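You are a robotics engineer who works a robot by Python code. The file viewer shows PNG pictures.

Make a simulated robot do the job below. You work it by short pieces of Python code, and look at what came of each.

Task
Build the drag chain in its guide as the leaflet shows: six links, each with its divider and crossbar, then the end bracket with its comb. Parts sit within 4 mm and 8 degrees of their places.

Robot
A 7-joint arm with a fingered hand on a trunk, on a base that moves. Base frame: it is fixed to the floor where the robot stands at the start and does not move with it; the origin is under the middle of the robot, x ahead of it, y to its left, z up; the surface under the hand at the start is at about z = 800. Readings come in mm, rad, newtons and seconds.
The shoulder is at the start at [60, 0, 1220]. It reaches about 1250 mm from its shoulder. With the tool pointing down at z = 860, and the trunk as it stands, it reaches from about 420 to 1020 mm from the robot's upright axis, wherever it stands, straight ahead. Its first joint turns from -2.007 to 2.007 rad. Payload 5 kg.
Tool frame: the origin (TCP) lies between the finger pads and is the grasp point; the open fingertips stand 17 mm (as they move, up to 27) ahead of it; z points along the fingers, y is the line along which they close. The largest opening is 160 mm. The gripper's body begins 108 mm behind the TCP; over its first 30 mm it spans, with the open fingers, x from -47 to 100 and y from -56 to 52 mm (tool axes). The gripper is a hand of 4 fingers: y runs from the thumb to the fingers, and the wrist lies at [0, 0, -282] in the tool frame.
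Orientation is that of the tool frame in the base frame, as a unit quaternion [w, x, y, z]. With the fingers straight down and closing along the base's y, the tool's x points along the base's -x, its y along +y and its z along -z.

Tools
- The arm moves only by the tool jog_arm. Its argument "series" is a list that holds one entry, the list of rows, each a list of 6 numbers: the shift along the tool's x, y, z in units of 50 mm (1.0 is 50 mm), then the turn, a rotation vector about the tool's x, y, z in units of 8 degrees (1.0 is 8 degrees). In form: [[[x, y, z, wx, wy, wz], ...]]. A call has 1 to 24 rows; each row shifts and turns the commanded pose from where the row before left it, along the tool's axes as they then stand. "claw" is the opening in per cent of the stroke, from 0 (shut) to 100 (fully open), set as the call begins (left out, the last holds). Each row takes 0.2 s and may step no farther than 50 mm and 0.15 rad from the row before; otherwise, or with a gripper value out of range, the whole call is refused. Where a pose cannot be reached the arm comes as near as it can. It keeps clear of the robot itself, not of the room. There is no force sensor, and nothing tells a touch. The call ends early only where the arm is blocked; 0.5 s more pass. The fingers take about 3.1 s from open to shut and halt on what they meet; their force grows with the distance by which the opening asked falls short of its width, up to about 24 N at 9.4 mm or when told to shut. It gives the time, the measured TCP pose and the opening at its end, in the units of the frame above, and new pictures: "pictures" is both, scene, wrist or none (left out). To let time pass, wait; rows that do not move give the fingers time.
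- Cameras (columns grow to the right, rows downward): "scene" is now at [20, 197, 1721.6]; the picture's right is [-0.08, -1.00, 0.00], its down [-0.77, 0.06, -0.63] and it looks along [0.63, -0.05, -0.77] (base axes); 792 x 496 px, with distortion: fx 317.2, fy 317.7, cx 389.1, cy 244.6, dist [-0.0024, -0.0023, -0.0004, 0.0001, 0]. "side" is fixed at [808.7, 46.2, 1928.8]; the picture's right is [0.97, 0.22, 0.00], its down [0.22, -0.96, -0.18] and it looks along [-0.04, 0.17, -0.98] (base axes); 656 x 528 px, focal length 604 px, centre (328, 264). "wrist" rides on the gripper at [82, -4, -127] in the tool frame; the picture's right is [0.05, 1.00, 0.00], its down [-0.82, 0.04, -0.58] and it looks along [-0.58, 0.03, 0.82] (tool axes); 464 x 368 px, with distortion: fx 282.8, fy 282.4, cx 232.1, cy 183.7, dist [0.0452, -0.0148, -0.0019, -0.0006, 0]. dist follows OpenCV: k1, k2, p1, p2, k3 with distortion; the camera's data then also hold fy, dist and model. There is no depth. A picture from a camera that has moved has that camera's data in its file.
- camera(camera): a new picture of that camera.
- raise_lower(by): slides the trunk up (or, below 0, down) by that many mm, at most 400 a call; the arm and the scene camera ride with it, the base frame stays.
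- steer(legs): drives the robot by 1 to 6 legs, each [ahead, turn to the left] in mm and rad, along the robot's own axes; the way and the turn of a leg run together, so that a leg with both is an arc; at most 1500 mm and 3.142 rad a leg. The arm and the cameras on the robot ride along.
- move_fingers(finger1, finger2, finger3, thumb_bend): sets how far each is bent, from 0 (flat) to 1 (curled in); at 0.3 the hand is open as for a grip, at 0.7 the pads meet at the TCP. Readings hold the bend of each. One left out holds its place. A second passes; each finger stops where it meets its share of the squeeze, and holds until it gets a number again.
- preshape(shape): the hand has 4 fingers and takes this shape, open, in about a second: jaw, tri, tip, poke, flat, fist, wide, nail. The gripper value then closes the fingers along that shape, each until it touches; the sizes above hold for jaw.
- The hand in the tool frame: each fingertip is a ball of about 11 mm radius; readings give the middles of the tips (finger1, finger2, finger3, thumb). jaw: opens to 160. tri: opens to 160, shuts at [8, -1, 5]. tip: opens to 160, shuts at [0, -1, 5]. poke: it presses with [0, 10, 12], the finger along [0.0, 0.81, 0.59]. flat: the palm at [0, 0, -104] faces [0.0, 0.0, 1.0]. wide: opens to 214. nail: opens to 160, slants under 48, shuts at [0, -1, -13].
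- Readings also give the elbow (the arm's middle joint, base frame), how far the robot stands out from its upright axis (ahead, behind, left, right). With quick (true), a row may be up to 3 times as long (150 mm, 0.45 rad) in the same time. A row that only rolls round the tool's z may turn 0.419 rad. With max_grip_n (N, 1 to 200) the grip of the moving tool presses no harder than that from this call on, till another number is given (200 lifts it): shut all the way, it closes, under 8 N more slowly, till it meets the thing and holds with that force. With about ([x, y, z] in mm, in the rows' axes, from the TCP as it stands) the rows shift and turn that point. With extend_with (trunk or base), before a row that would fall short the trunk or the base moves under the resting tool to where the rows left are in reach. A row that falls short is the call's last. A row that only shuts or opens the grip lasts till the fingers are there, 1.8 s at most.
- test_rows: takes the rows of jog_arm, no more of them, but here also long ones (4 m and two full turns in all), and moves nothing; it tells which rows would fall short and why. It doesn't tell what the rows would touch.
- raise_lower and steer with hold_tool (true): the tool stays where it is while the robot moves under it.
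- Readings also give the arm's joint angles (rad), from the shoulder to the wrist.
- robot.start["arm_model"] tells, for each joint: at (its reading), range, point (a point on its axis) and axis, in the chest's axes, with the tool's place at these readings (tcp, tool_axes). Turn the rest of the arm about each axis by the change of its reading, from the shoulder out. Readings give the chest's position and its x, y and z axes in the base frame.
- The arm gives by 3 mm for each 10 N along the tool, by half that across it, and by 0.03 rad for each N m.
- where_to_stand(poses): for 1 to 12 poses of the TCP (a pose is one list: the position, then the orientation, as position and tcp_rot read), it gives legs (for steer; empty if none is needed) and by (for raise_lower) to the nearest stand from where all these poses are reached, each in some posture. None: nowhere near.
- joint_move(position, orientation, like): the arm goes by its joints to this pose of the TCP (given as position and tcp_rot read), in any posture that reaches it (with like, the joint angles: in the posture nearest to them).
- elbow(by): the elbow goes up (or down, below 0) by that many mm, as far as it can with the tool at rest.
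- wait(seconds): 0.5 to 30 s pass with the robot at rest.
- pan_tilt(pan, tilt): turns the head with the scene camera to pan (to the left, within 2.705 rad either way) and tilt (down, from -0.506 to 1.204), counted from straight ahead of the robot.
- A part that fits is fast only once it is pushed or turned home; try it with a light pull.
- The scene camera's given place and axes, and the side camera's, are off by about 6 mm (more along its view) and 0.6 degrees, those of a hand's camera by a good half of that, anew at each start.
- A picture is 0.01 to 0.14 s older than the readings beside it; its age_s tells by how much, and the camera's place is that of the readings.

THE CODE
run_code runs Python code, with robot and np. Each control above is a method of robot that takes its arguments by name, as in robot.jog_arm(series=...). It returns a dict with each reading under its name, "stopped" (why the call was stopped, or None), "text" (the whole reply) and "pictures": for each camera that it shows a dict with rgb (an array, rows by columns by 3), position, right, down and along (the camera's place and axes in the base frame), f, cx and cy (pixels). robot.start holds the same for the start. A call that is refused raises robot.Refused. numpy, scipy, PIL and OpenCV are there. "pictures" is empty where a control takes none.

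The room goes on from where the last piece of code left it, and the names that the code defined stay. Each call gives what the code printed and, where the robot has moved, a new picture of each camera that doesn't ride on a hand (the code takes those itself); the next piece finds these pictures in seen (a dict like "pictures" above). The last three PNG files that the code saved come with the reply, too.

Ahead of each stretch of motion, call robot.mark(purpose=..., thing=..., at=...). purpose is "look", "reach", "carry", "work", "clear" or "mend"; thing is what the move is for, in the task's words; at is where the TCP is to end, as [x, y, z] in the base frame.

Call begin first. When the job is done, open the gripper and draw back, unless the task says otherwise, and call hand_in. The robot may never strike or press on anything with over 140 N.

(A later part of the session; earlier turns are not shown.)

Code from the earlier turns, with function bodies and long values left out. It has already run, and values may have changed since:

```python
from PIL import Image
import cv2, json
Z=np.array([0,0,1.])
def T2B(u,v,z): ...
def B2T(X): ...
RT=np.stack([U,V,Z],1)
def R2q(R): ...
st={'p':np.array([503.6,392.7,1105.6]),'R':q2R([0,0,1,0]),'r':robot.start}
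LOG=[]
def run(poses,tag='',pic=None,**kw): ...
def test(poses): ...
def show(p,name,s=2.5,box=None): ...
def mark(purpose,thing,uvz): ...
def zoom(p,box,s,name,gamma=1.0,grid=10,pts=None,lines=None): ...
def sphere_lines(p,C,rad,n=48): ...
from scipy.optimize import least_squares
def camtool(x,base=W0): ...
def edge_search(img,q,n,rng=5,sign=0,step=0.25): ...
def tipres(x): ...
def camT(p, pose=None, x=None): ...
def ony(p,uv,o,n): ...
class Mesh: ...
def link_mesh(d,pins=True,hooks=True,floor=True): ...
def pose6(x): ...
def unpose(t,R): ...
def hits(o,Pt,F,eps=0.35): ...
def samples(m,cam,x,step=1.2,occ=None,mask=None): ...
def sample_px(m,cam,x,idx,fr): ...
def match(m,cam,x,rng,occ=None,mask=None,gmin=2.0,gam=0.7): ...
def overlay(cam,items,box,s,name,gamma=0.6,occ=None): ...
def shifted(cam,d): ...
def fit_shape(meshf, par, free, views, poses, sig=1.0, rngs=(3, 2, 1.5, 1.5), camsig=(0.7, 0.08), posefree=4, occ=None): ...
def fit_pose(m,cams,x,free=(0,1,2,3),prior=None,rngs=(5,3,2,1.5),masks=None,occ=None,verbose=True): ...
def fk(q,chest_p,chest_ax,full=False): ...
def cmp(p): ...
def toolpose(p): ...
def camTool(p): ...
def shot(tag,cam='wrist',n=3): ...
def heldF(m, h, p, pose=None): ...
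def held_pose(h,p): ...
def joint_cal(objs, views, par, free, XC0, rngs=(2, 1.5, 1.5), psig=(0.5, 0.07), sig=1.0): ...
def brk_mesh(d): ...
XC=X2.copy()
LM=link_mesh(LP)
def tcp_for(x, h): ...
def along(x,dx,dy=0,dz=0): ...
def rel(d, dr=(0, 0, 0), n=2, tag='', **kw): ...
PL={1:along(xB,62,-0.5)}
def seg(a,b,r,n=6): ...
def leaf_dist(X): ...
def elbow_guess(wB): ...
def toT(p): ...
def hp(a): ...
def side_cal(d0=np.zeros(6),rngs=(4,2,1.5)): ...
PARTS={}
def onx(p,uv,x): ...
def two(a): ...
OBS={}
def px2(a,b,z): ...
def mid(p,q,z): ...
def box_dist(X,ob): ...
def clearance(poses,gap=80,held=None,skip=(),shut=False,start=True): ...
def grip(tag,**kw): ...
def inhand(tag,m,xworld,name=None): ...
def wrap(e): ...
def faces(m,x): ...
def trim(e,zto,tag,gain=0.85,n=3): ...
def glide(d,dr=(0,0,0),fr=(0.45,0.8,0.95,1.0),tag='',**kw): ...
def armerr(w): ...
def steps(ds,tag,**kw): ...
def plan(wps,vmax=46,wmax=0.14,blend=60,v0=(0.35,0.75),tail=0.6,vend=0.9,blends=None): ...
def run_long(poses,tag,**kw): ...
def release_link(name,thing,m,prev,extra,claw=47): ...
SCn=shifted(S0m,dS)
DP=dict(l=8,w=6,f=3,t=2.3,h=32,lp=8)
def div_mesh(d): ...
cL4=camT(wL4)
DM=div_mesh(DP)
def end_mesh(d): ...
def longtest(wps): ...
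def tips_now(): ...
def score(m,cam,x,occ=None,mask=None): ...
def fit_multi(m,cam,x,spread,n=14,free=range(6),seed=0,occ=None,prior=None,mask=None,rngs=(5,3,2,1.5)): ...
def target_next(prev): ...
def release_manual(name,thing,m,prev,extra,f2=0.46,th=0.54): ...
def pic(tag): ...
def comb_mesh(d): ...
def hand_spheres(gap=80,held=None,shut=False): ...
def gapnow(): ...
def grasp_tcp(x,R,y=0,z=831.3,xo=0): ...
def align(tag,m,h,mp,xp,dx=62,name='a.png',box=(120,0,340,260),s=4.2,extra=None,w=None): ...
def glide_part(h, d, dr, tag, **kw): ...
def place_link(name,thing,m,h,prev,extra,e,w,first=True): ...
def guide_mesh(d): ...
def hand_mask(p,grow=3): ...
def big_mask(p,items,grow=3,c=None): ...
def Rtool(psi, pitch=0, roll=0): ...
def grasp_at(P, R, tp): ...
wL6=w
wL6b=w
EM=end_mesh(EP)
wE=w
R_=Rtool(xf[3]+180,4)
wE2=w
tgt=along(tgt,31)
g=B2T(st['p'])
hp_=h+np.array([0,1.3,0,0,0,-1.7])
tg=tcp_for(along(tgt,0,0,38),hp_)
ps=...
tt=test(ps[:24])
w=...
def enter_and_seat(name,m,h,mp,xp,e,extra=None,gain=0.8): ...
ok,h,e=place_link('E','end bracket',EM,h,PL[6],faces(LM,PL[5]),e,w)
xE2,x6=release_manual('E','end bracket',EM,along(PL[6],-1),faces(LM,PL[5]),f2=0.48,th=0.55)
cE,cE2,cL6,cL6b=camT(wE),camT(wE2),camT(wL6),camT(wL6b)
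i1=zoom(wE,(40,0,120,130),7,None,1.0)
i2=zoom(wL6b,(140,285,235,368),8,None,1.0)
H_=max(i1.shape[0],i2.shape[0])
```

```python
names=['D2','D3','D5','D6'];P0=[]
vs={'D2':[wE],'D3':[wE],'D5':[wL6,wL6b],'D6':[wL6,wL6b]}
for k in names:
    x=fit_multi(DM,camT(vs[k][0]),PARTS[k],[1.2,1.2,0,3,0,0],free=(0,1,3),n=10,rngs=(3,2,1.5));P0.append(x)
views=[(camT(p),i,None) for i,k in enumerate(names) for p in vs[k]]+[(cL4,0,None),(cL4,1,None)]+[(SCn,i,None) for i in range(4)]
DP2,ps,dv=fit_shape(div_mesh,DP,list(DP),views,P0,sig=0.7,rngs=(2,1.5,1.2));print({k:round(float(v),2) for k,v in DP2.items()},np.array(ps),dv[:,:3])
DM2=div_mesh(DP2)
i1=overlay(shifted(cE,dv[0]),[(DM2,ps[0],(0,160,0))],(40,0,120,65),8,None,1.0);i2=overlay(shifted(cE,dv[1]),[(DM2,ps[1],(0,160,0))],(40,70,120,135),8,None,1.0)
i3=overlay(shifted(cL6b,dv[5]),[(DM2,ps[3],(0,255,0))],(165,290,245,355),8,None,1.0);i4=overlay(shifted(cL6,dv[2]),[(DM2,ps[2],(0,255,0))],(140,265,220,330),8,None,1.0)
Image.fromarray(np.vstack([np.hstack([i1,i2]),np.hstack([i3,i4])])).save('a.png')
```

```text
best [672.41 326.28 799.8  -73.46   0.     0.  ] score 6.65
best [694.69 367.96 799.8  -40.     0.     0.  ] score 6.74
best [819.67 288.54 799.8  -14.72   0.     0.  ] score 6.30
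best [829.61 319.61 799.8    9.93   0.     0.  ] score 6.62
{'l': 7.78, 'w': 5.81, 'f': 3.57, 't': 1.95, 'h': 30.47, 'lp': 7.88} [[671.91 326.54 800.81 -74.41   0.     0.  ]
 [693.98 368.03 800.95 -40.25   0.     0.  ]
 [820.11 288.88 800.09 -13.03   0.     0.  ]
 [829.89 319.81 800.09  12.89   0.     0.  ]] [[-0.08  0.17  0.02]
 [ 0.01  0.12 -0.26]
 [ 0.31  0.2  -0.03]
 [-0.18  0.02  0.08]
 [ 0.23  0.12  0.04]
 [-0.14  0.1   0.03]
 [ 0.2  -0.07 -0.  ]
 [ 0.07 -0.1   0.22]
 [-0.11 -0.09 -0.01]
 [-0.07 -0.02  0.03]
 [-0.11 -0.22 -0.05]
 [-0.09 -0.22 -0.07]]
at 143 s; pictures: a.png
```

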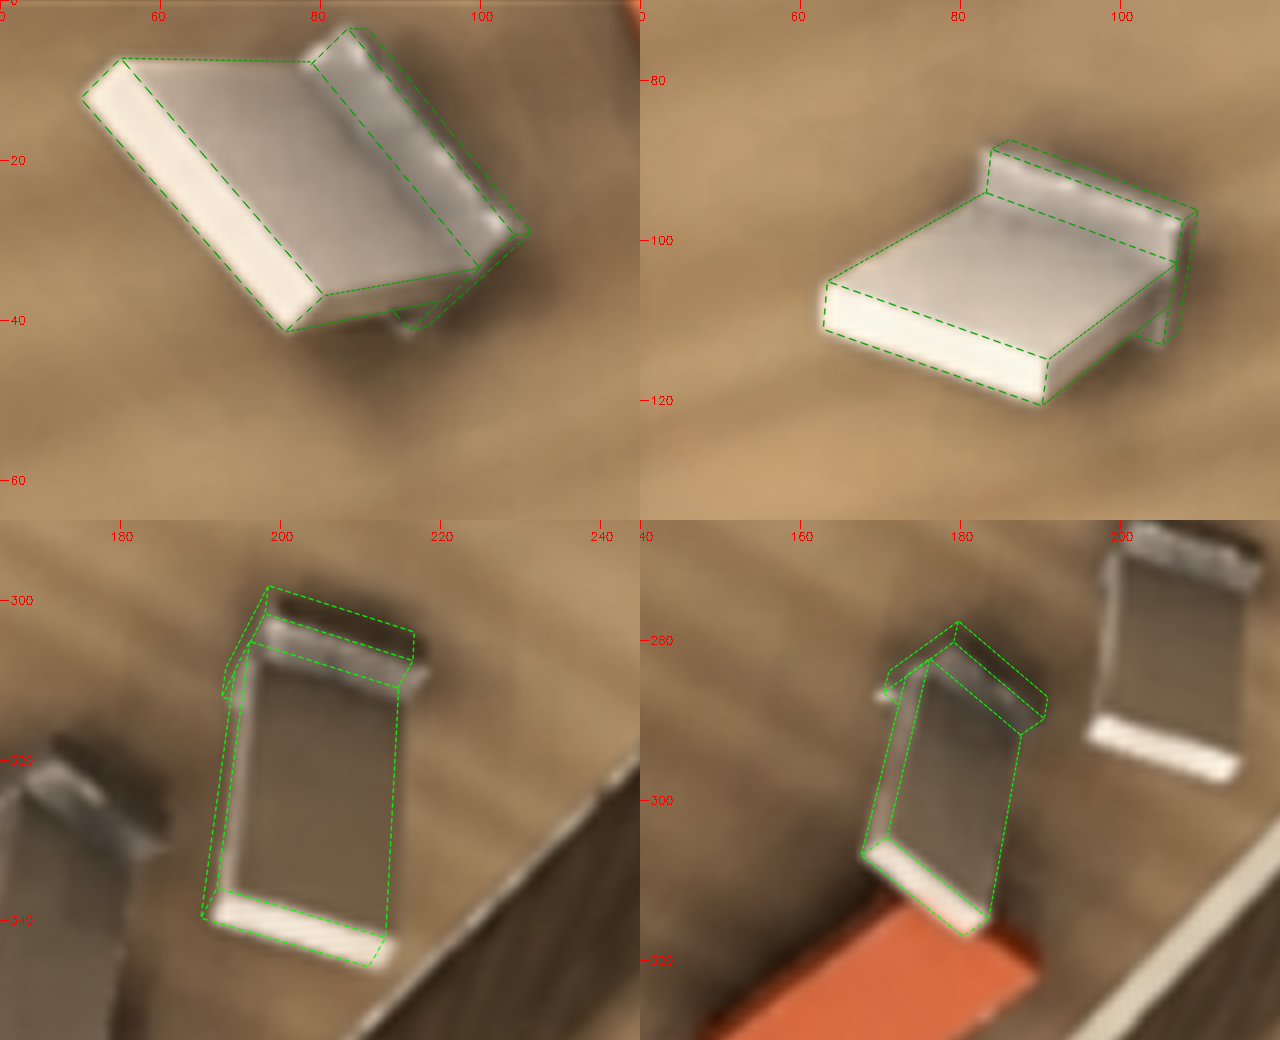

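```python
DP.update(l=7.9,lp=7.9,w=5.9,f=3.7,t=2.0,h=31.2);DM=div_mesh(DP)
for k,x in zip(names,ps): PARTS[k]=np.r_[x[:2],799.8,x[3],0,0];OBS[k]=(PARTS[k],(8,3),31)
GZ=25.2   # pinch height on a divider
def div_grasp(x,psi,pitch=10,roll=6):
    R=Rtool(psi,pitch,roll);return grasp_at((x[0],x[1],799.8+GZ),R,(0,0.2,5)),R
x=PARTS['D3'];g,R_=div_grasp(x,x[3]+270);c0=B2T(st['p'])
ps1=plan([((c0[0],c0[1]+1,870),st['R']),((c0[0]+2,c0[1]+5,925),Rtool(188,5,3))],blend=25,tail=0,v0=(0.35,0.7))
print(clearance(ps1,gap=gapnow()),test(ps1))
sv=(st['p'].copy(),st['R'].copy());st['p'],st['R']=ps1[-1];st['tuck']=False
ps2=plan([((545,75,1135),Rtool(208,8,4)),((672,350,1130),Rtool(226,10,6)),((g[0],g[1],950),R_),((g[0],g[1],g[2]+26),R_)],blends=[110,110,50],v0=(0.6,),vend=1.5)
print(len(ps2),clearance(ps2,gap=30,skip=['D3']));print(clearance([(T2B(*g),R_)],gap=30,skip=['D3'],start=False))
st['p'],st['R']=sv;print(test(ps1[-1:]+ps2[1::2]+[(T2B(*g),R_)]))
```

```text
{'leaflet': (24.4, 0, [-30.0, 72.0, 7.0]), 'table': (14.8, 0, [0.0, -43.0, 4.0]), 'forearm': (192.0, 0, None), 'chain': (7.1, 1, [0.0, -43.0, 4.0])} every row is in reach
fingertips at the last pose, as now bent (base frame): [[622.0, 182.0, 926.0], [637.0, 153.0, 921.0], [671.0, 149.0, 920.0], [581.0, 73.0, 919.0]]
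20 {'leaflet': (29.4, 0, [-30.0, 124.0, -14.0]), 'forearm': (87.6, 20, None)}
{'leaflet': (84.6, 0, [84.0, -4.0, -135.0]), 'table': (10.1, 0, [0.0, -28.0, 4.0]), 'forearm': (69.0, 0, None), 'B4': (19.7, 0, [0.0, -28.0, 4.0])}
every row is in reach
fingertips at the last pose, as now bent (base frame): [[951.0, 326.0, 837.0], [982.0, 314.0, 829.0], [1010.0, 333.0, 827.0], [992.0, 217.0, 822.0]]
at 143 s; pictures: scene, side
```

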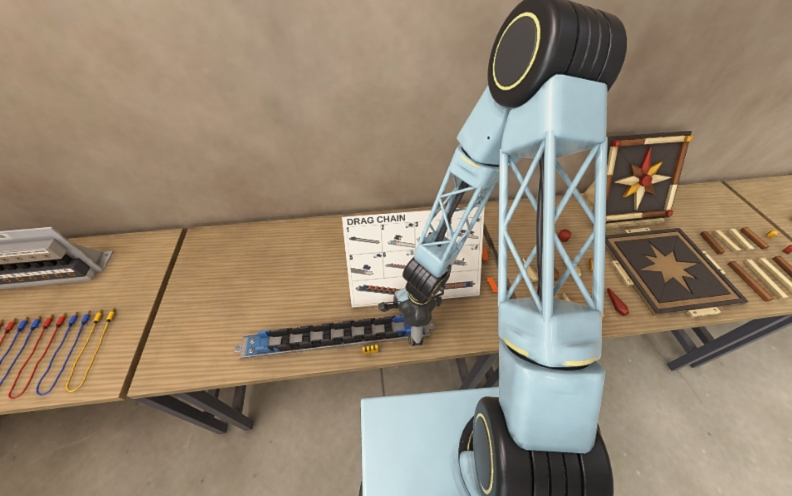

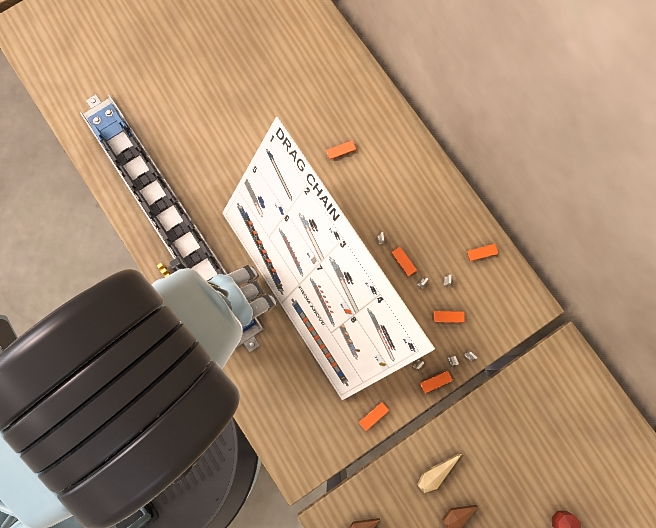

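```python
mark('clear','end bracket',B2T(ps1[-1][0]))
r=run(ps1,'E up')
mark('reach','divider 6',g)
r=run(ps2,'D3 hover',claw=19);print(r['shape'],r['fingertips'],r['bend'],r['joint angles'])
w=shot('D3 hover');c=camT(w);xf=fit_multi(DM,c,x,[1,1,0,2,0,0],free=(0,1,3),n=6,mask=hand_mask(w),rngs=(3,2,1.5));print('vs before',xf-x,armerr(w))
overlay(c,[(DM,xf,(0,255,0))],(0,0,464,368),2.4,'a.png',0.8);overlay(c,[(DM,xf,(0,255,0))],(170,90,290,210),8,'b.png',0.8);
```

```text
[E up] t=145.0 at [520.29  -3.63 924.  ] err [ 0.95  0.37 -1.  ] ang [ 0.07  0.08 -0.11] gap 102.2 stopped None
[D3 hover] t=149.3 at [694.66 370.26 855.1 ] err [-0.43  2.04 -0.78] ang [-0.01  0.01  0.1 ] gap 30.0 stopped None
tip [[30.0, 122.2, -13.3], [0.1, 26.5, 6.3], [-30.0, 123.2, -12.7], [-0.2, -27.0, 4.0]] [0.02, 0.62, 0.02, 0.62] [-0.042, 1.045, -0.309, 1.388, 0.571, 0.918, -1.428]
best [694.38 368.26 799.8  -38.22   0.     0.  ] score 7.76
vs before [0.4  0.23 0.   2.03 0.   0.  ] [-0.24  2.24 -0.55]
at 149 s; pictures: scene, side, a.png, b.png
```

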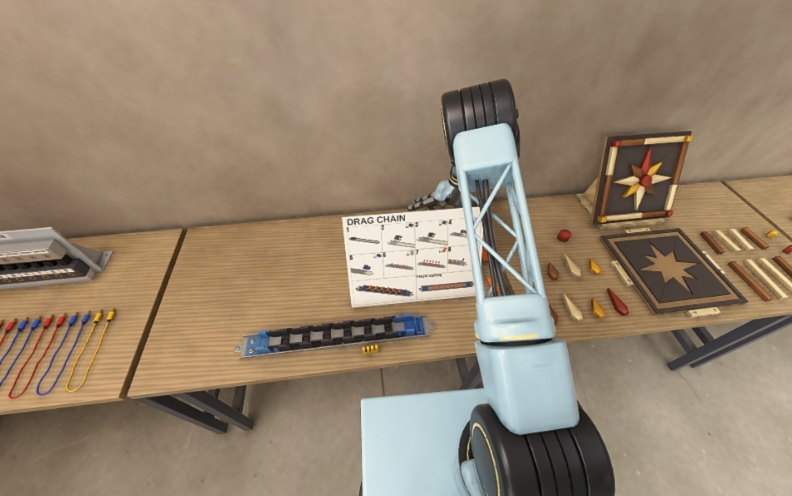

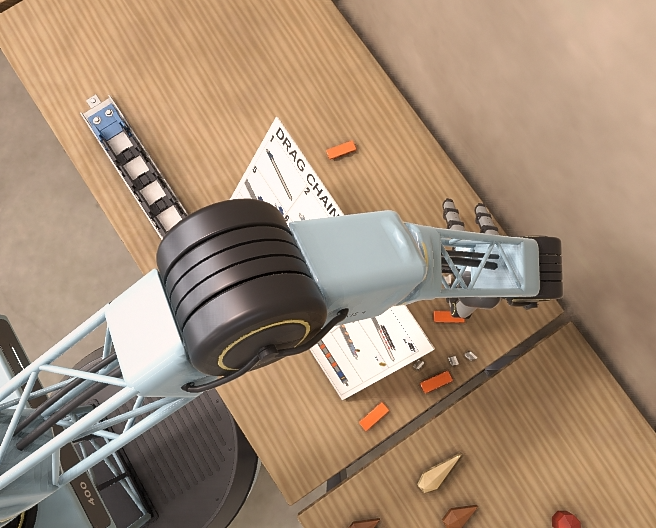

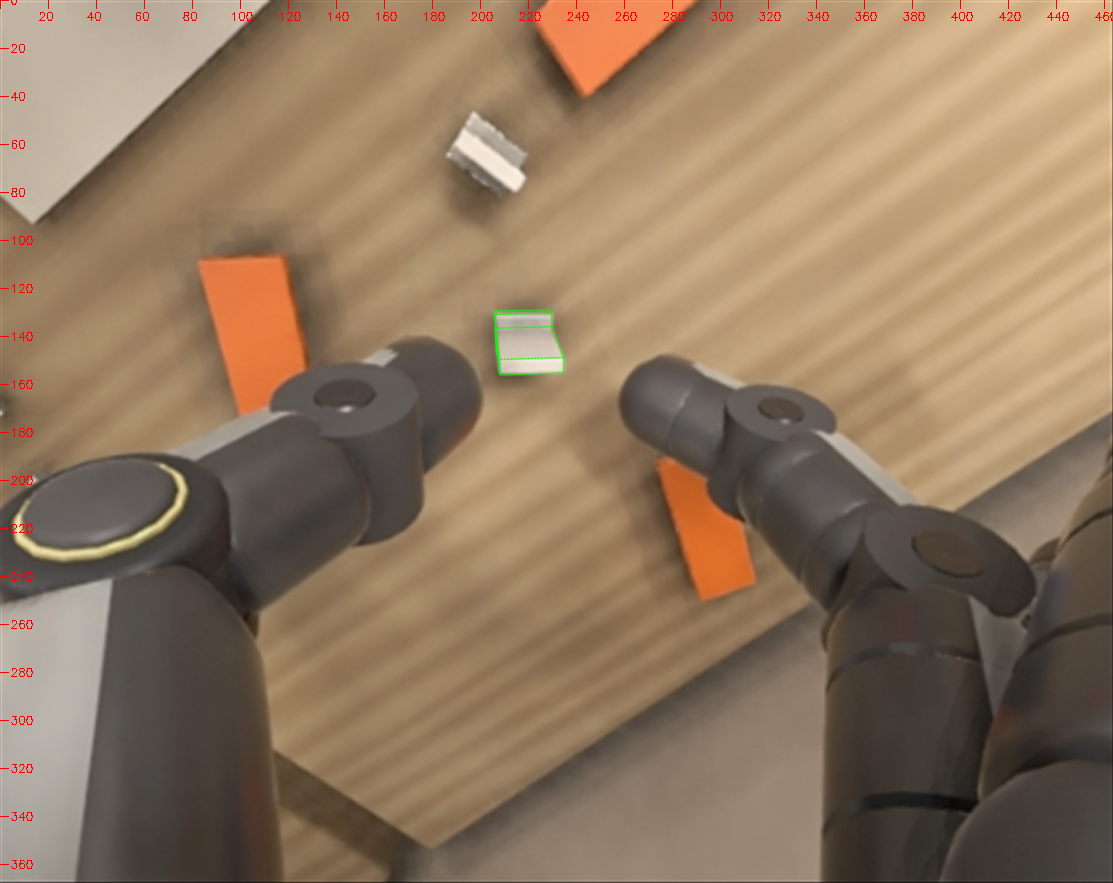

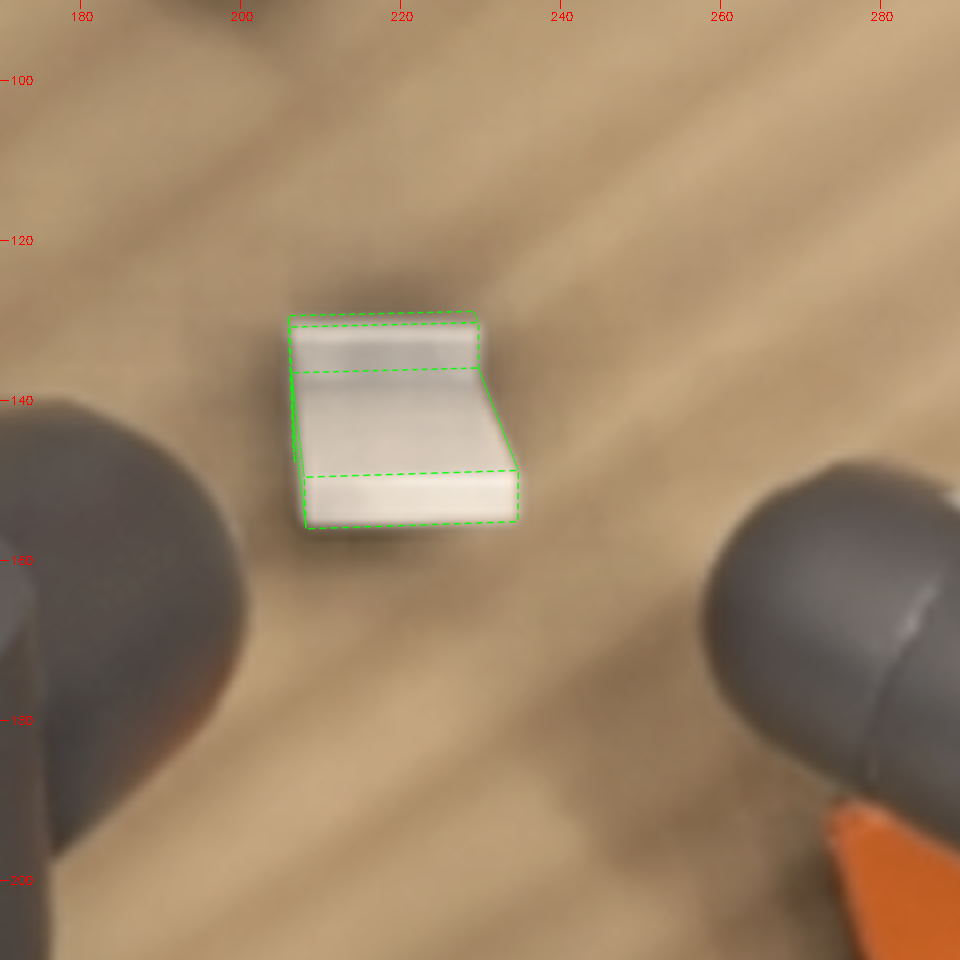

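```python
def tool_of(w,P): t,R=toolpose(w);return R.T@(T2B(*P)-t)
print('pinch middle',onx(camTool(w),[(200.7,165.5),(257.7,167.5)],0))
TP=np.array([0,0.6,5.0])
def div_grasp(x,psi,pitch=10,roll=6):
    R=Rtool(psi,pitch,roll);return grasp_at((x[0],x[1],799.8+GZ),R,TP),R
def div_measure(tag,x,name='a.png'):
    w=shot(tag);c=camT(w);mk=hand_mask(w,1)
    xf=fit_multi(DM,c,x,[0.8,0.8,0,1.5,0,0],free=(0,1,3),n=5,mask=mk,rngs=(3,2,1.5));xf=fit_pose(DM,[c],xf,free=(0,1,2,3),prior=[5,5,0.12,5,1,1],masks=[mk],rngs=(1.5,1.2),verbose=False)
    d=tool_of(w,xf[:3]+Z*GZ)-TP;print('divider',xf,'pinch error (tool)',d,'arm',armerr(w));overlay(c,[(DM,xf,(0,255,0))],(170,100,290,220),8,name,0.8);return w,xf,d
g,R_=div_grasp(xf,xf[3]+270-0.5)
r=run(plan([(g,R_)],vmax=11,v0=(0.7,),vend=0.7),'D3 down')
w,xf,d=div_measure('D3 at',xf)
```

```text
pinch middle [[  0.   -14.11   4.53]
 [  0.    16.3    5.31]]
[D3 down] t=150.8 at [693.21 369.18 829.2 ] err [-2.57  0.95 -0.64] ang [-0.12 -0.2  -0.15] gap 30.0 stopped None
best [693.74 368.74 799.8  -39.94   0.     0.  ] score 8.06
divider [694.2  369.82 796.92 -39.32   0.     0.  ] pinch error (tool) [-2.24 -0.78  2.16] arm [-1.77  0.5  -0.3 ]
at 151 s; pictures: scene, side, a.png
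```

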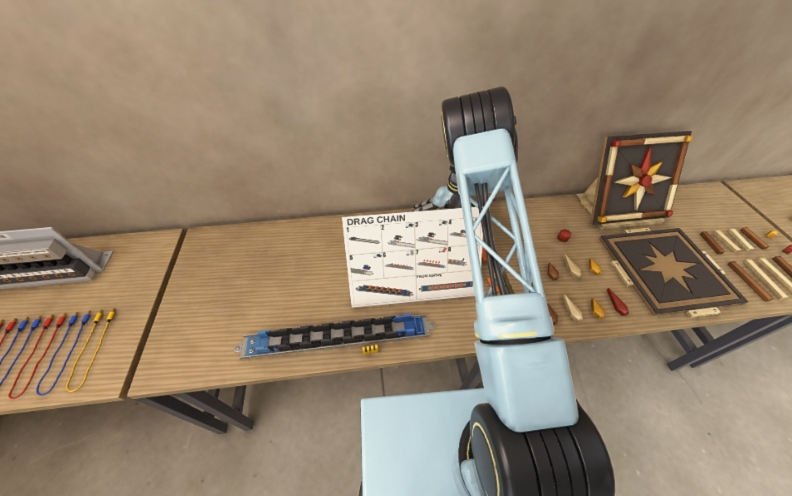

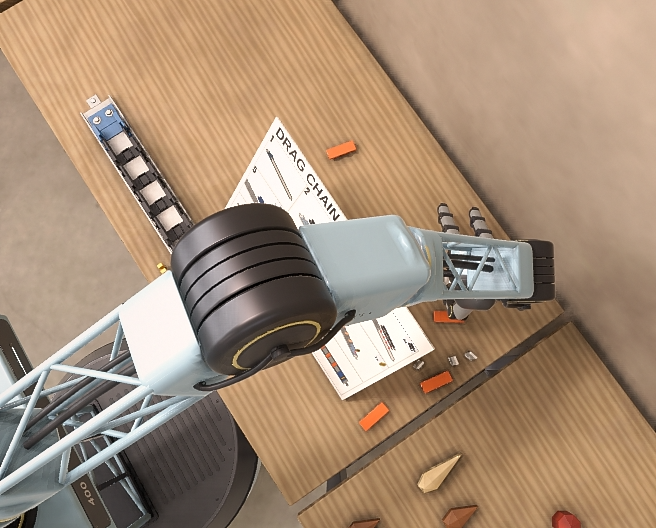

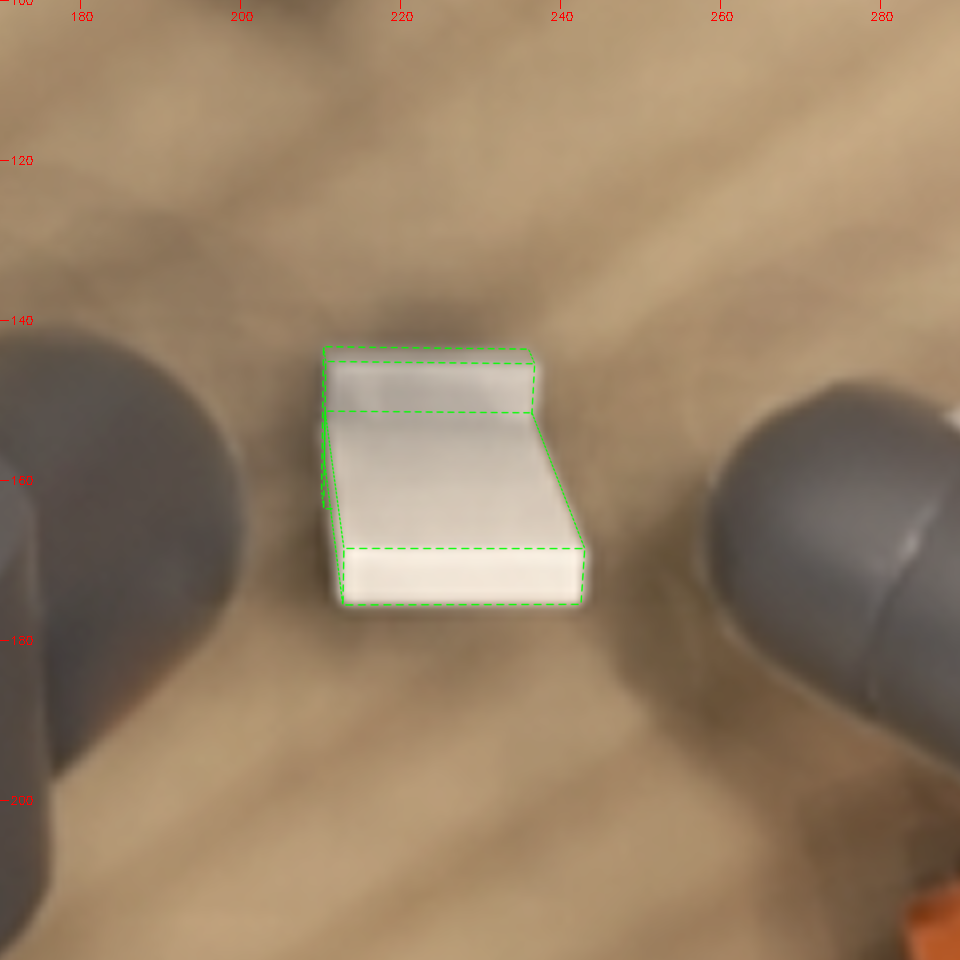

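```python
def lin(c): c=dict(c);c['img']=c['rgb'].astype(float);return c
def fit_shape_z(meshf,par,free,cams,x,sig=0.5,rngs=(2,1.5,1.2),masks=None):
    par=dict(par);p0=np.array([par[k] for k in free],float);xs=[np.array(x,float) for c in cams]
    for rng in rngs:
        m=meshf(par);M=[match(m,c,y,rng,mask=None if masks is None else masks[i]) for i,(c,y) in enumerate(zip(cams,xs))]
        def un(z):
            d=dict(par);d.update(zip(free,z[:len(free)]));q=z[len(free):].reshape(-1,3);return d,[np.array([a[0],a[1],x[2],a[2],0,0]) for a in q]
        def res(z):
            d,ys=un(z);mm=meshf(d);r=[(z[:len(free)]-p0)/sig]
            for c,y,(idx,fr,e,n,w) in zip(cams,ys,M): r.append(((sample_px(mm,c,y,idx,fr)-e)*n).sum(1)*np.sqrt(w)/0.5)
            return np.concatenate(r)
        f=least_squares(res,np.r_[[par[k] for k in free],np.concatenate([y[[0,1,3]] for y in xs])],loss='cauchy',f_scale=1.5);par,xs=un(f.x)
    return par,xs
x0=np.array([693.9,368.6,799.8,-39.7,0,0])
DP3,xs=fit_shape_z(div_mesh,DP,['l','w','f','t','lp','h'],[lin(camT(w)),lin(camT(pic('D3 hover'))),lin(cE)],x0,sig=0.3);print({k:round(float(v),2) for k,v in DP3.items()},np.array(xs))
DP=DP3;DM=div_mesh(DP)
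def div_measure(tag,x,name='a.png',w=None):
    w=w or shot(tag);c=lin(camT(w));mk=hand_mask(w,1);x=np.array(x,float);x[2]=799.8
    xf=fit_multi(DM,c,x,[0.8,0.8,0,1.5,0,0],free=(0,1,3),n=6,mask=mk,rngs=(3,2,1.5,1.2))
    d=tool_of(w,xf[:3]+Z*GZ)-TP;print('pinch error (tool)',d,'arm',armerr(w));overlay(c,[(DM,xf,(0,255,0))],(170,100,290,220),8,name,0.8);return w,xf,d
TP=np.array([0,1.0,5.0])
w,xf,d=div_measure('',xs[0],w=w)
```

```text
{'l': 7.9, 'w': 6.45, 'f': 3.04, 't': 1.92, 'h': 28.87, 'lp': 8.01} [[694.16 369.57 799.8  -39.49   0.     0.  ]
 [694.78 368.95 799.8  -39.06   0.     0.  ]
 [695.77 368.23 799.8  -40.19   0.     0.  ]]
best [694.15 369.58 799.8  -39.45   0.     0.  ] score 9.02
pinch error (tool) [-1.52 -1.01 -0.64] arm [-1.77  0.5  -0.3 ]
at 151 s; pictures: a.png
```

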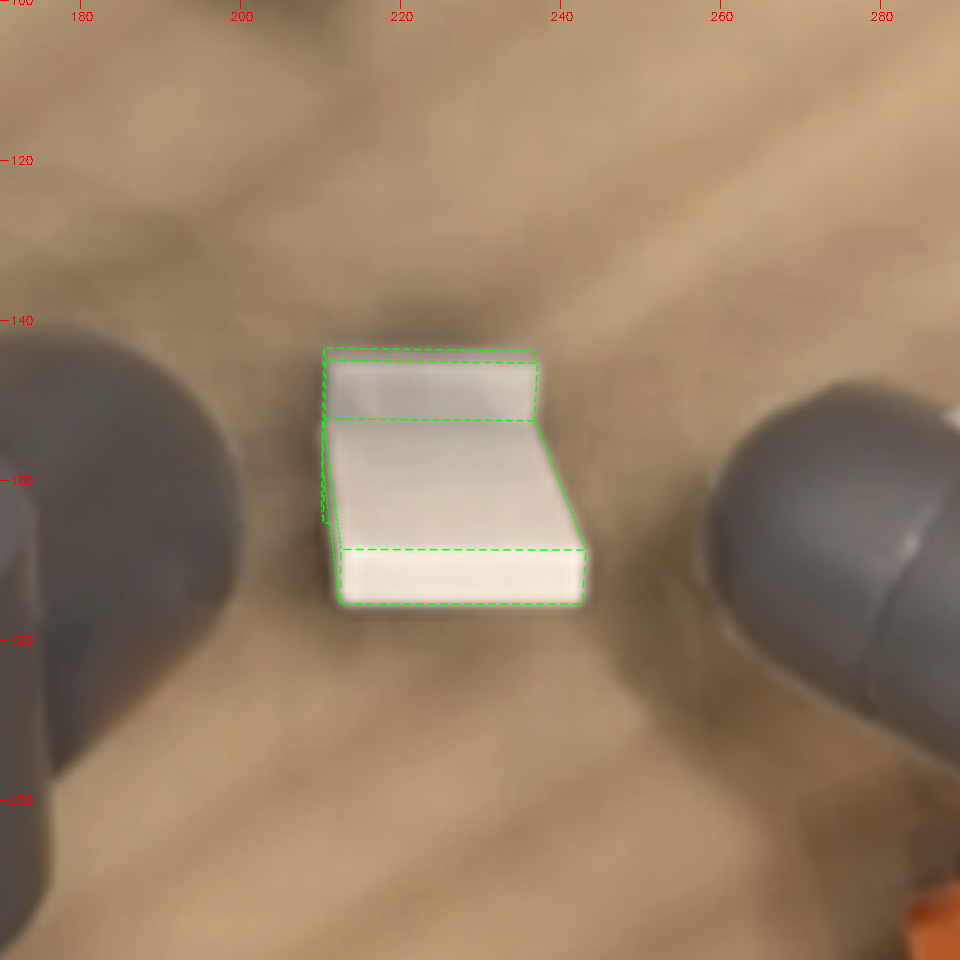

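```python
def fit_shared(meshf,par,free,views,poses,sig=0.7,rngs=(2,1.5,1.2),camsig=(0.55,0.06)):
    return fit_shape(lambda d:meshf(d),par,free,views,poses,sig=sig,rngs=rngs,camsig=camsig)
DPt=dict(l=8,w=6,f=3.2,t=2,h=30,lp=8)
wH=pic('D3 hover')
views=[(lin(camT(w)),0,None),(lin(camT(wH)),0,None),(lin(cE),0,None),(lin(cL4),0,None),(lin(camT(wH)),1,None),(lin(cE),1,None),(lin(cL4),1,None),(lin(camT(w)),1,None),(lin(SCn),0,None),(lin(SCn),1,None)]
DP4,ps_,dv=fit_shared(div_mesh,DPt,list(DPt),views,[np.array([694.3,368.7,799.8,-39.6,0,0]),PARTS['D2']]);print({k:round(float(v),2) for k,v in DP4.items()},np.array(ps_),dv[:,:3])
DM4=div_mesh(DP4)
ims=[overlay(shifted(views[i][0],dv[i]),[(DM4,ps_[views[i][1]],(0,200,0))],b,7,None,1.0) for i,b in [(0,(195,130,255,190)),(1,(190,115,250,175)),(2,(55,75,115,135)),(4,(175,35,235,95)),(5,(48,0,108,60)),(7,(175,20,235,80))]]
Image.fromarray(np.vstack([np.hstack(ims[:3]),np.hstack(ims[3:])])).save('a.png')
```

```text
{'l': 7.93, 'w': 5.99, 'f': 2.73, 't': 1.9, 'h': 29.02, 'lp': 7.93} [[694.35 368.46 801.06 -39.66   0.     0.  ]
 [671.96 326.72 802.14 -74.12   0.     0.  ]] [[ 0.4  -0.47  0.04]
 [-0.26 -0.16  0.43]
 [-0.04  0.46 -0.82]
 [-0.02  0.19  0.02]
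 [-0.26  0.1  -0.44]
 [-0.19  0.36  0.17]
 [ 0.23  0.04  1.72]
 [ 0.35 -0.48 -0.14]
 [-0.02 -0.02  0.02]
 [-0.1  -0.08 -0.  ]]
at 151 s; pictures: a.png
```

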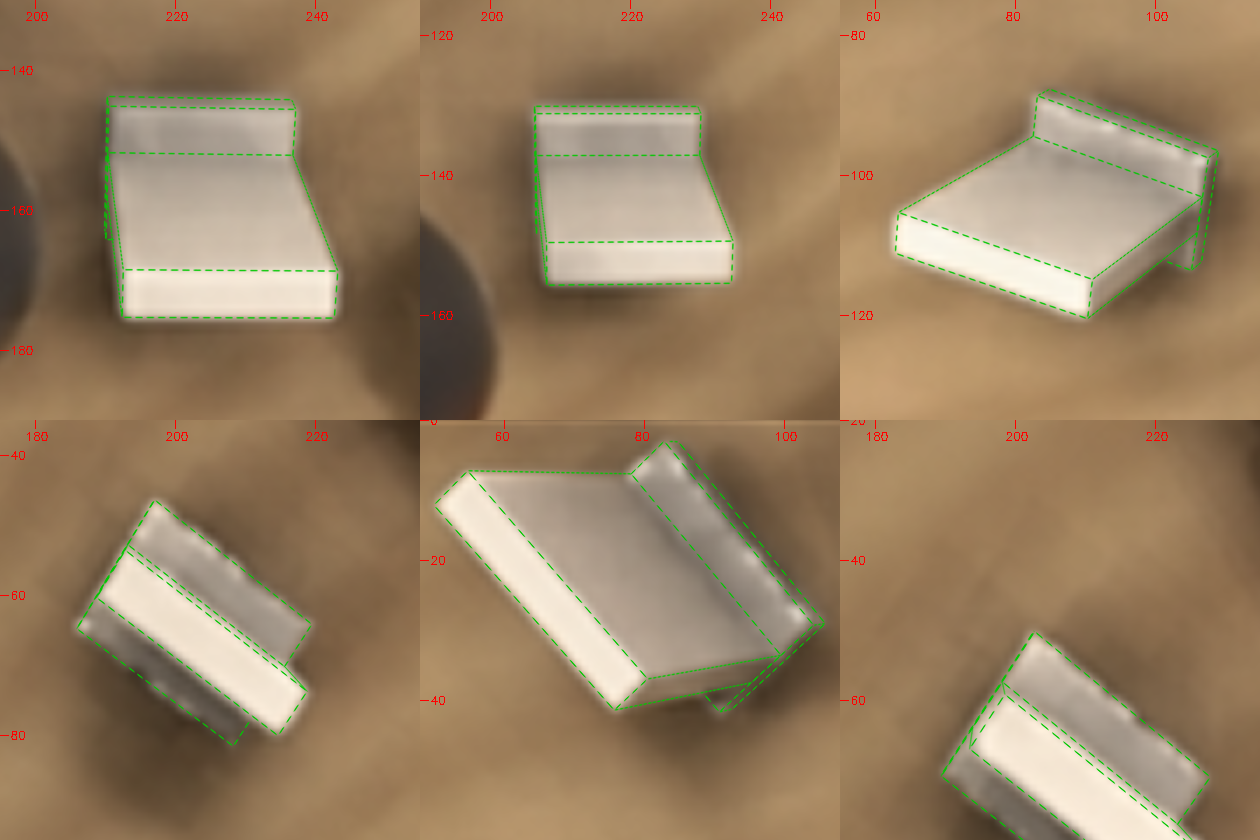

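```python
DP=dict(l=7.93,w=6.0,f=4.1,t=1.92,h=30.45,lp=7.93)
def div_mesh(d):
    m=Mesh();m.box(-d['l'],d['l'],-d['w'],d['w'],0,d['f'],w=0.7);m.box(-d['lp'],d['lp'],-d['t'],d['t'],d['f'],d['h']);m.done()
    m.W[(m.E[:,:,2]<0.01).all(1)]=0.05;return m
DM=div_mesh(DP);GZ=24.0
w,xf,d=div_measure('',[694.2,369,799.8,-39.6,0,0],w=w)
t,R=toolpose(w);Rt=RT.T@R;h0=unpose(Rt.T@(xf[:3]-B2T(t)),Rt.T@pose6(xf)[1]);print(h0);fit_pose(DM,[lin(camTool(w))],h0,free=range(6),rngs=(1.5,1.2));
```

```text
best [693.88 368.92 799.8  -39.09   0.     0.  ] score 8.98
pinch error (tool) [-1.07 -1.34  0.63] arm [-1.77  0.5  -0.3 ]
[  -5.25   -2.74   29.14  -89.83    5.79 -169.94]
pose [  -5.35   -2.58   29.12  -89.91    5.35 -169.65] n [128] med px 0.12
at 151 s; pictures: a.png
```

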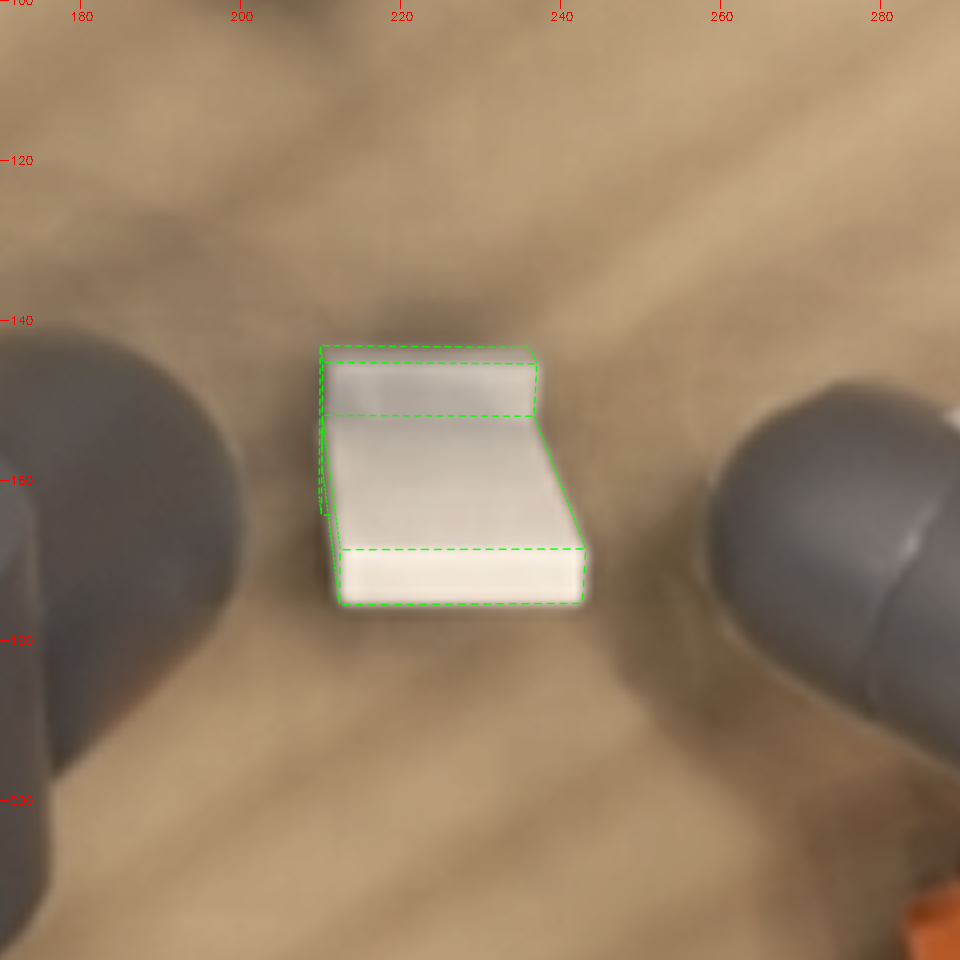

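```python
def tool_trim(d,tag,gain=0.7,usez=False):
    v=RT.T@st['R']@np.array(d);v[2]=v[2] if usez else 0
    return glide(v*gain,fr=(0.6,0.9,1),tag=tag)
def div_inhand(tag,h0,name='a.png',w=None,n=8):
    w=w or shot(tag);c=lin(camTool(w));mk=hand_mask(w,0)
    mk=tip_mask(w)
    h=fit_multi(DM,c,h0,[0.6,0.6,0.4,1.5,1.5,2],n=n,prior=[1.5,1.5,0.4,6,6,6],mask=mk,rngs=(3,2,1.5,1.2))
    t,R=pose6(h);print('pinch point',t+R@[0,0,GZ],'world',held_pose(h,w));overlay(c,[(DM,h,(0,255,0))],(170,100,290,220),8,name,0.8);return w,h
def tip_mask(w):
    c=camtool(XC);M=np.zeros(w['rgb'].shape[:2],np.uint8);ft=w['r']['fingertips']
    for k,rad in((1,9.5),(3,12.0)):
        q=np.array([l[0] for l in sphere_lines(c,np.array(ft[k],float),rad,24)]);cv2.fillConvexPoly(M,q.round().astype(np.int32),1)
    return M>0
def to_hand(xf,w): t,R=toolpose(w);Rt=RT.T@R;return unpose(Rt.T@(xf[:3]-B2T(t)),Rt.T@pose6(xf)[1])
r=tool_trim(d,'D3 trim');w,xf,d=div_measure('D3 trim',xf,'b.png')
if np.abs(d[:2]).max()<1.2:
    h0=to_hand(xf,w);print(h0)
    r=grip('D3 grip',max_grip_n=5);print(r['fingertips'],r['bend'])
    w,h=div_inhand('D3 grip',h0)
```

```text
[D3 trim] t=151.7 at [696.39 371.2  829.8 ] err [-0.49  3.03 -0.04] ang [-0.12 -0.2  -0.15] gap 30.0 stopped None
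best [693.88 368.35 799.8  -40.21   0.     0.  ] score 8.88
pinch error (tool) [ 2.14 -0.8   0.94] arm [-0.41  2.11 -0.61]
at 152 s; pictures: scene, side, b.png
```

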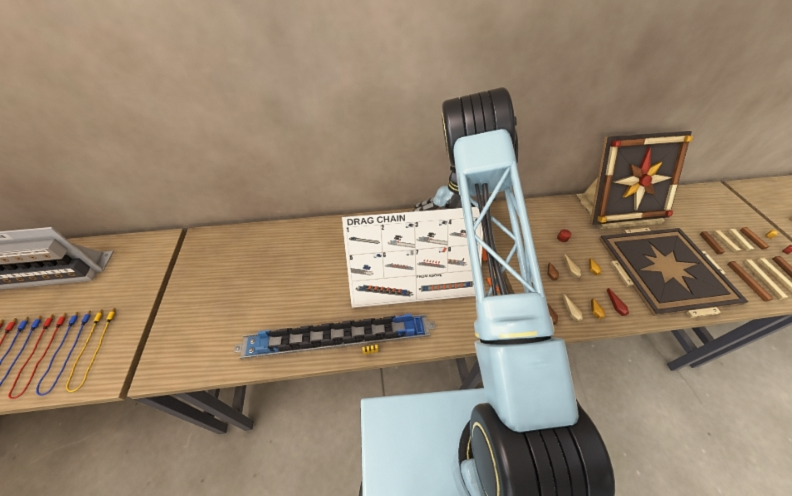

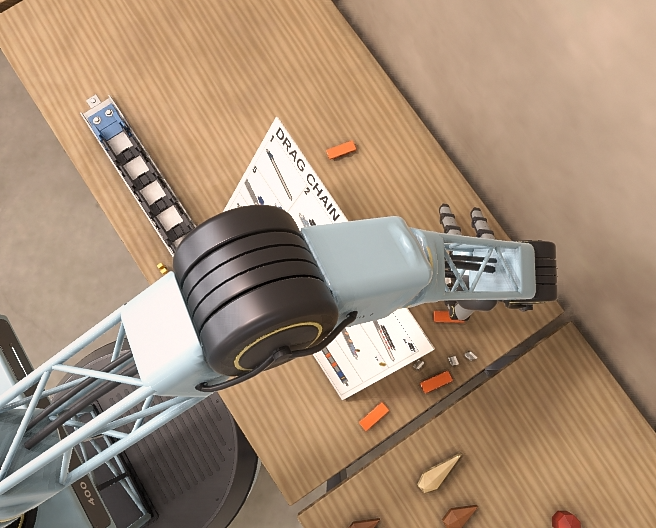

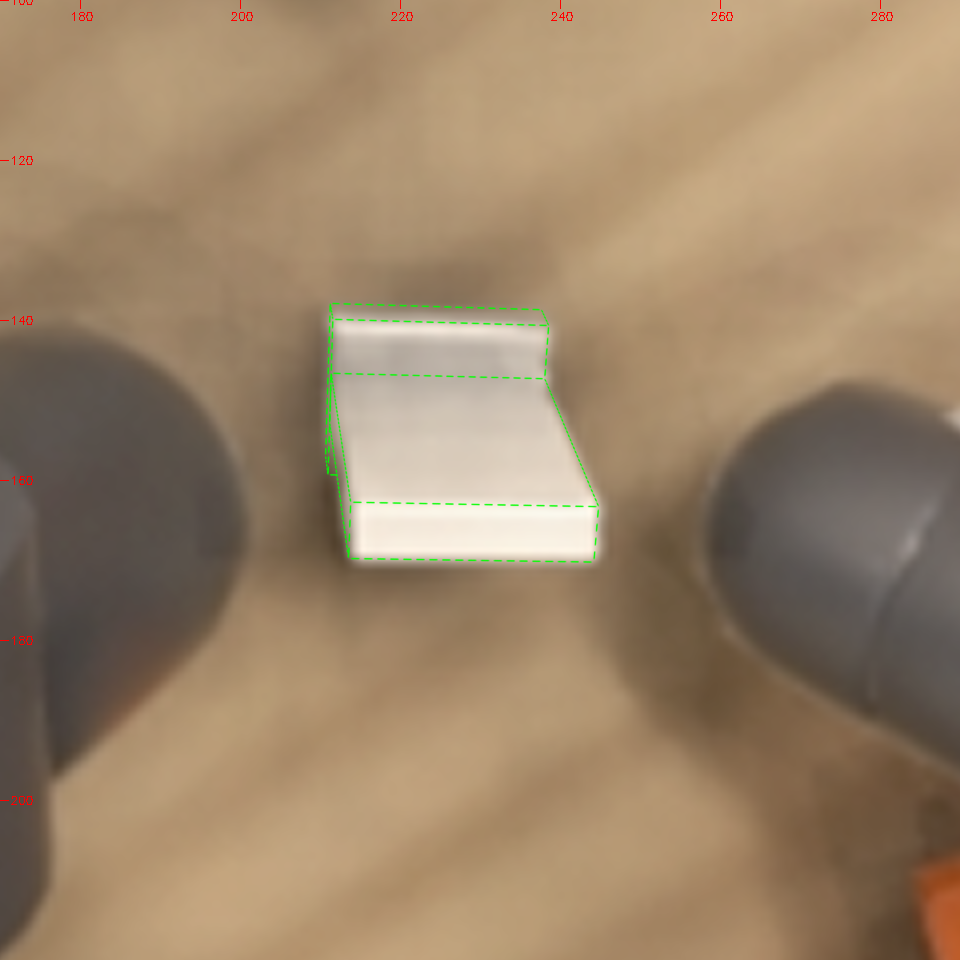

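```python
print([l['r']['joint angles'] for l in LOG[-3:]])
r=glide((0,-0.3,-1.0),fr=(0.6,0.9,1),tag='D3 trim2');print(r['joint angles']);w,xf,d=div_measure('D3 trim2',xf,'b.png')
if np.abs(d[:2]).max()<1.3:
    h0=to_hand(xf,w);print(h0)
    r=grip('D3 grip',max_grip_n=5);print(r['fingertips'],r['bend'])
    w,h=div_inhand('D3 grip',h0)
```

```text
[[-0.042, 1.045, -0.309, 1.388, 0.571, 0.918, -1.428], [-0.031, 1.079, -0.29, 1.379, 0.565, 0.895, -1.45], [-0.028, 1.084, -0.291, 1.37, 0.564, 0.899, -1.449]]
[D3 trim2] t=152.6 at [695.47 369.11 829.1 ] err [-1.41  1.24  0.26] ang [-0.12 -0.2  -0.15] gap 30.0 stopped None
[-0.028, 1.082, -0.29, 1.372, 0.564, 0.897, -1.45]
best [693.64 368.03 799.8  -39.27   0.     0.  ] score 8.87
pinch error (tool) [ 1.35 -0.2   0.83] arm [-0.71  1.1   0.36]
at 153 s; pictures: scene, side, b.png
```

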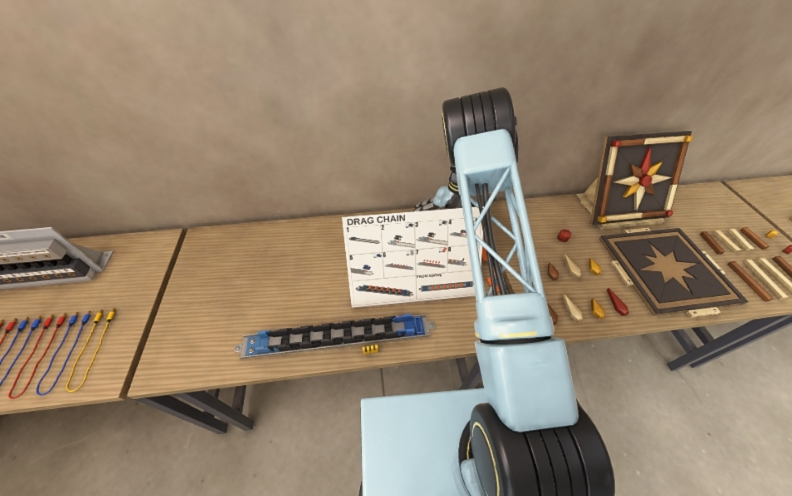

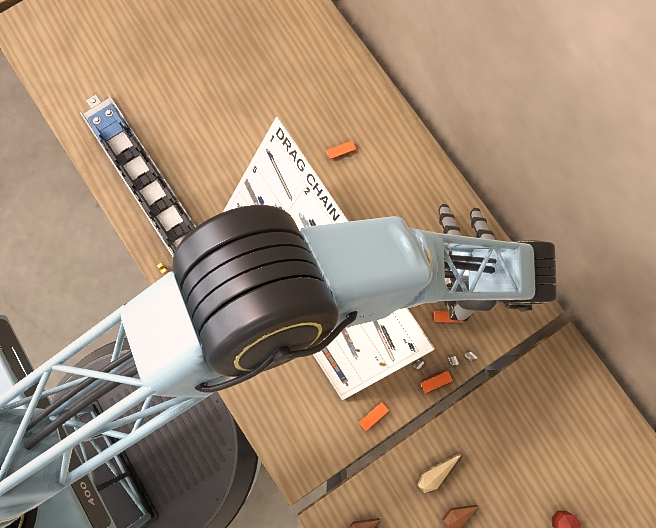

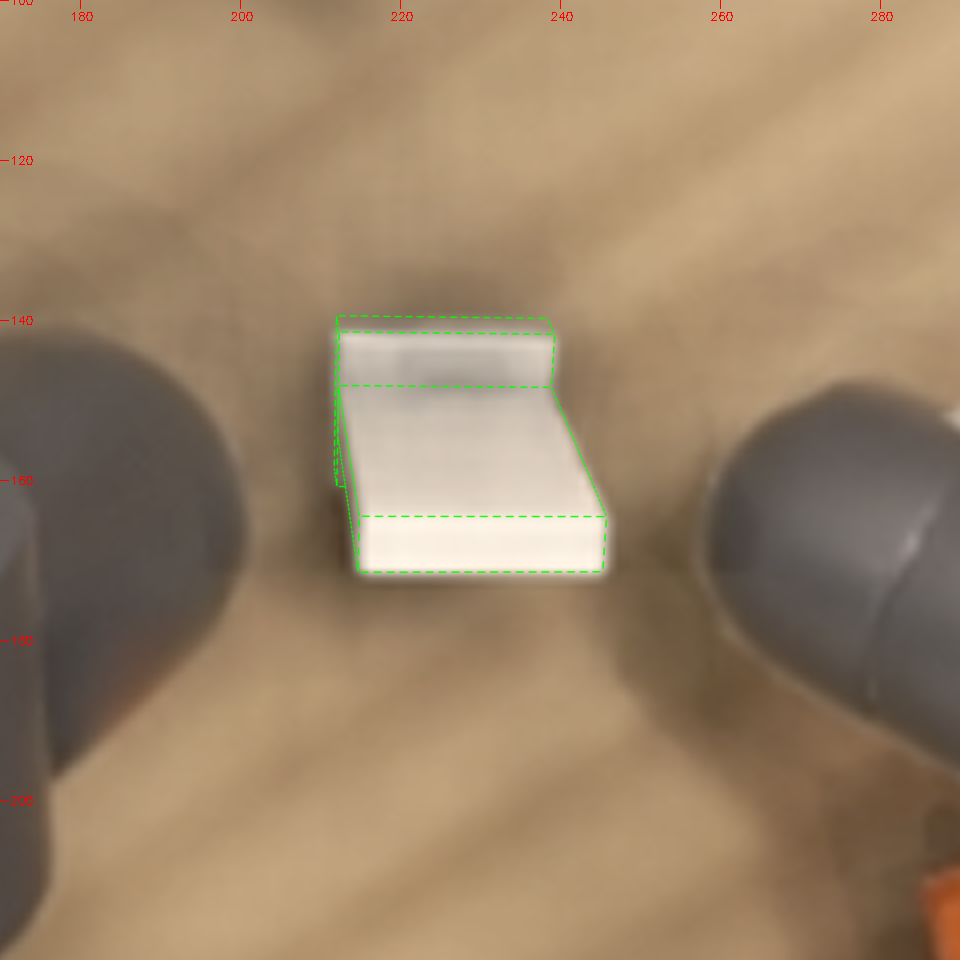

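```python
h0=to_hand(xf,w);print(h0)
r=grip('D3 grip',max_grip_n=5);print(r['fingertips'],r['bend'])
w,h=div_inhand('D3 grip',h0);show(w,'b.png',2)
```

```text
[  -2.83   -1.6    29.34  -89.66    5.76 -169.94]
[D3 grip] t=153.9 at [695.41 369.18 828.9 ] err [-1.47  1.31  0.06] ang [-0.12 -0.2  -0.15] gap 13.9 stopped None
[[30.3, 118.7, -10.2], [-0.5, 15.2, 5.8], [-29.9, 115.6, -7.3], [0.3, -19.8, 4.0]] [0.07, 0.68, 0.09, 0.66]
best [  -1.81   -2.17   29.03  -89.9     4.04 -172.34] score 7.79
pinch point [ 1.38 -0.49  5.3 ] world [693.46 367.02 800.06 -39.33   1.73  -2.38]
at 154 s; pictures: scene, side, a.png, b.png
```

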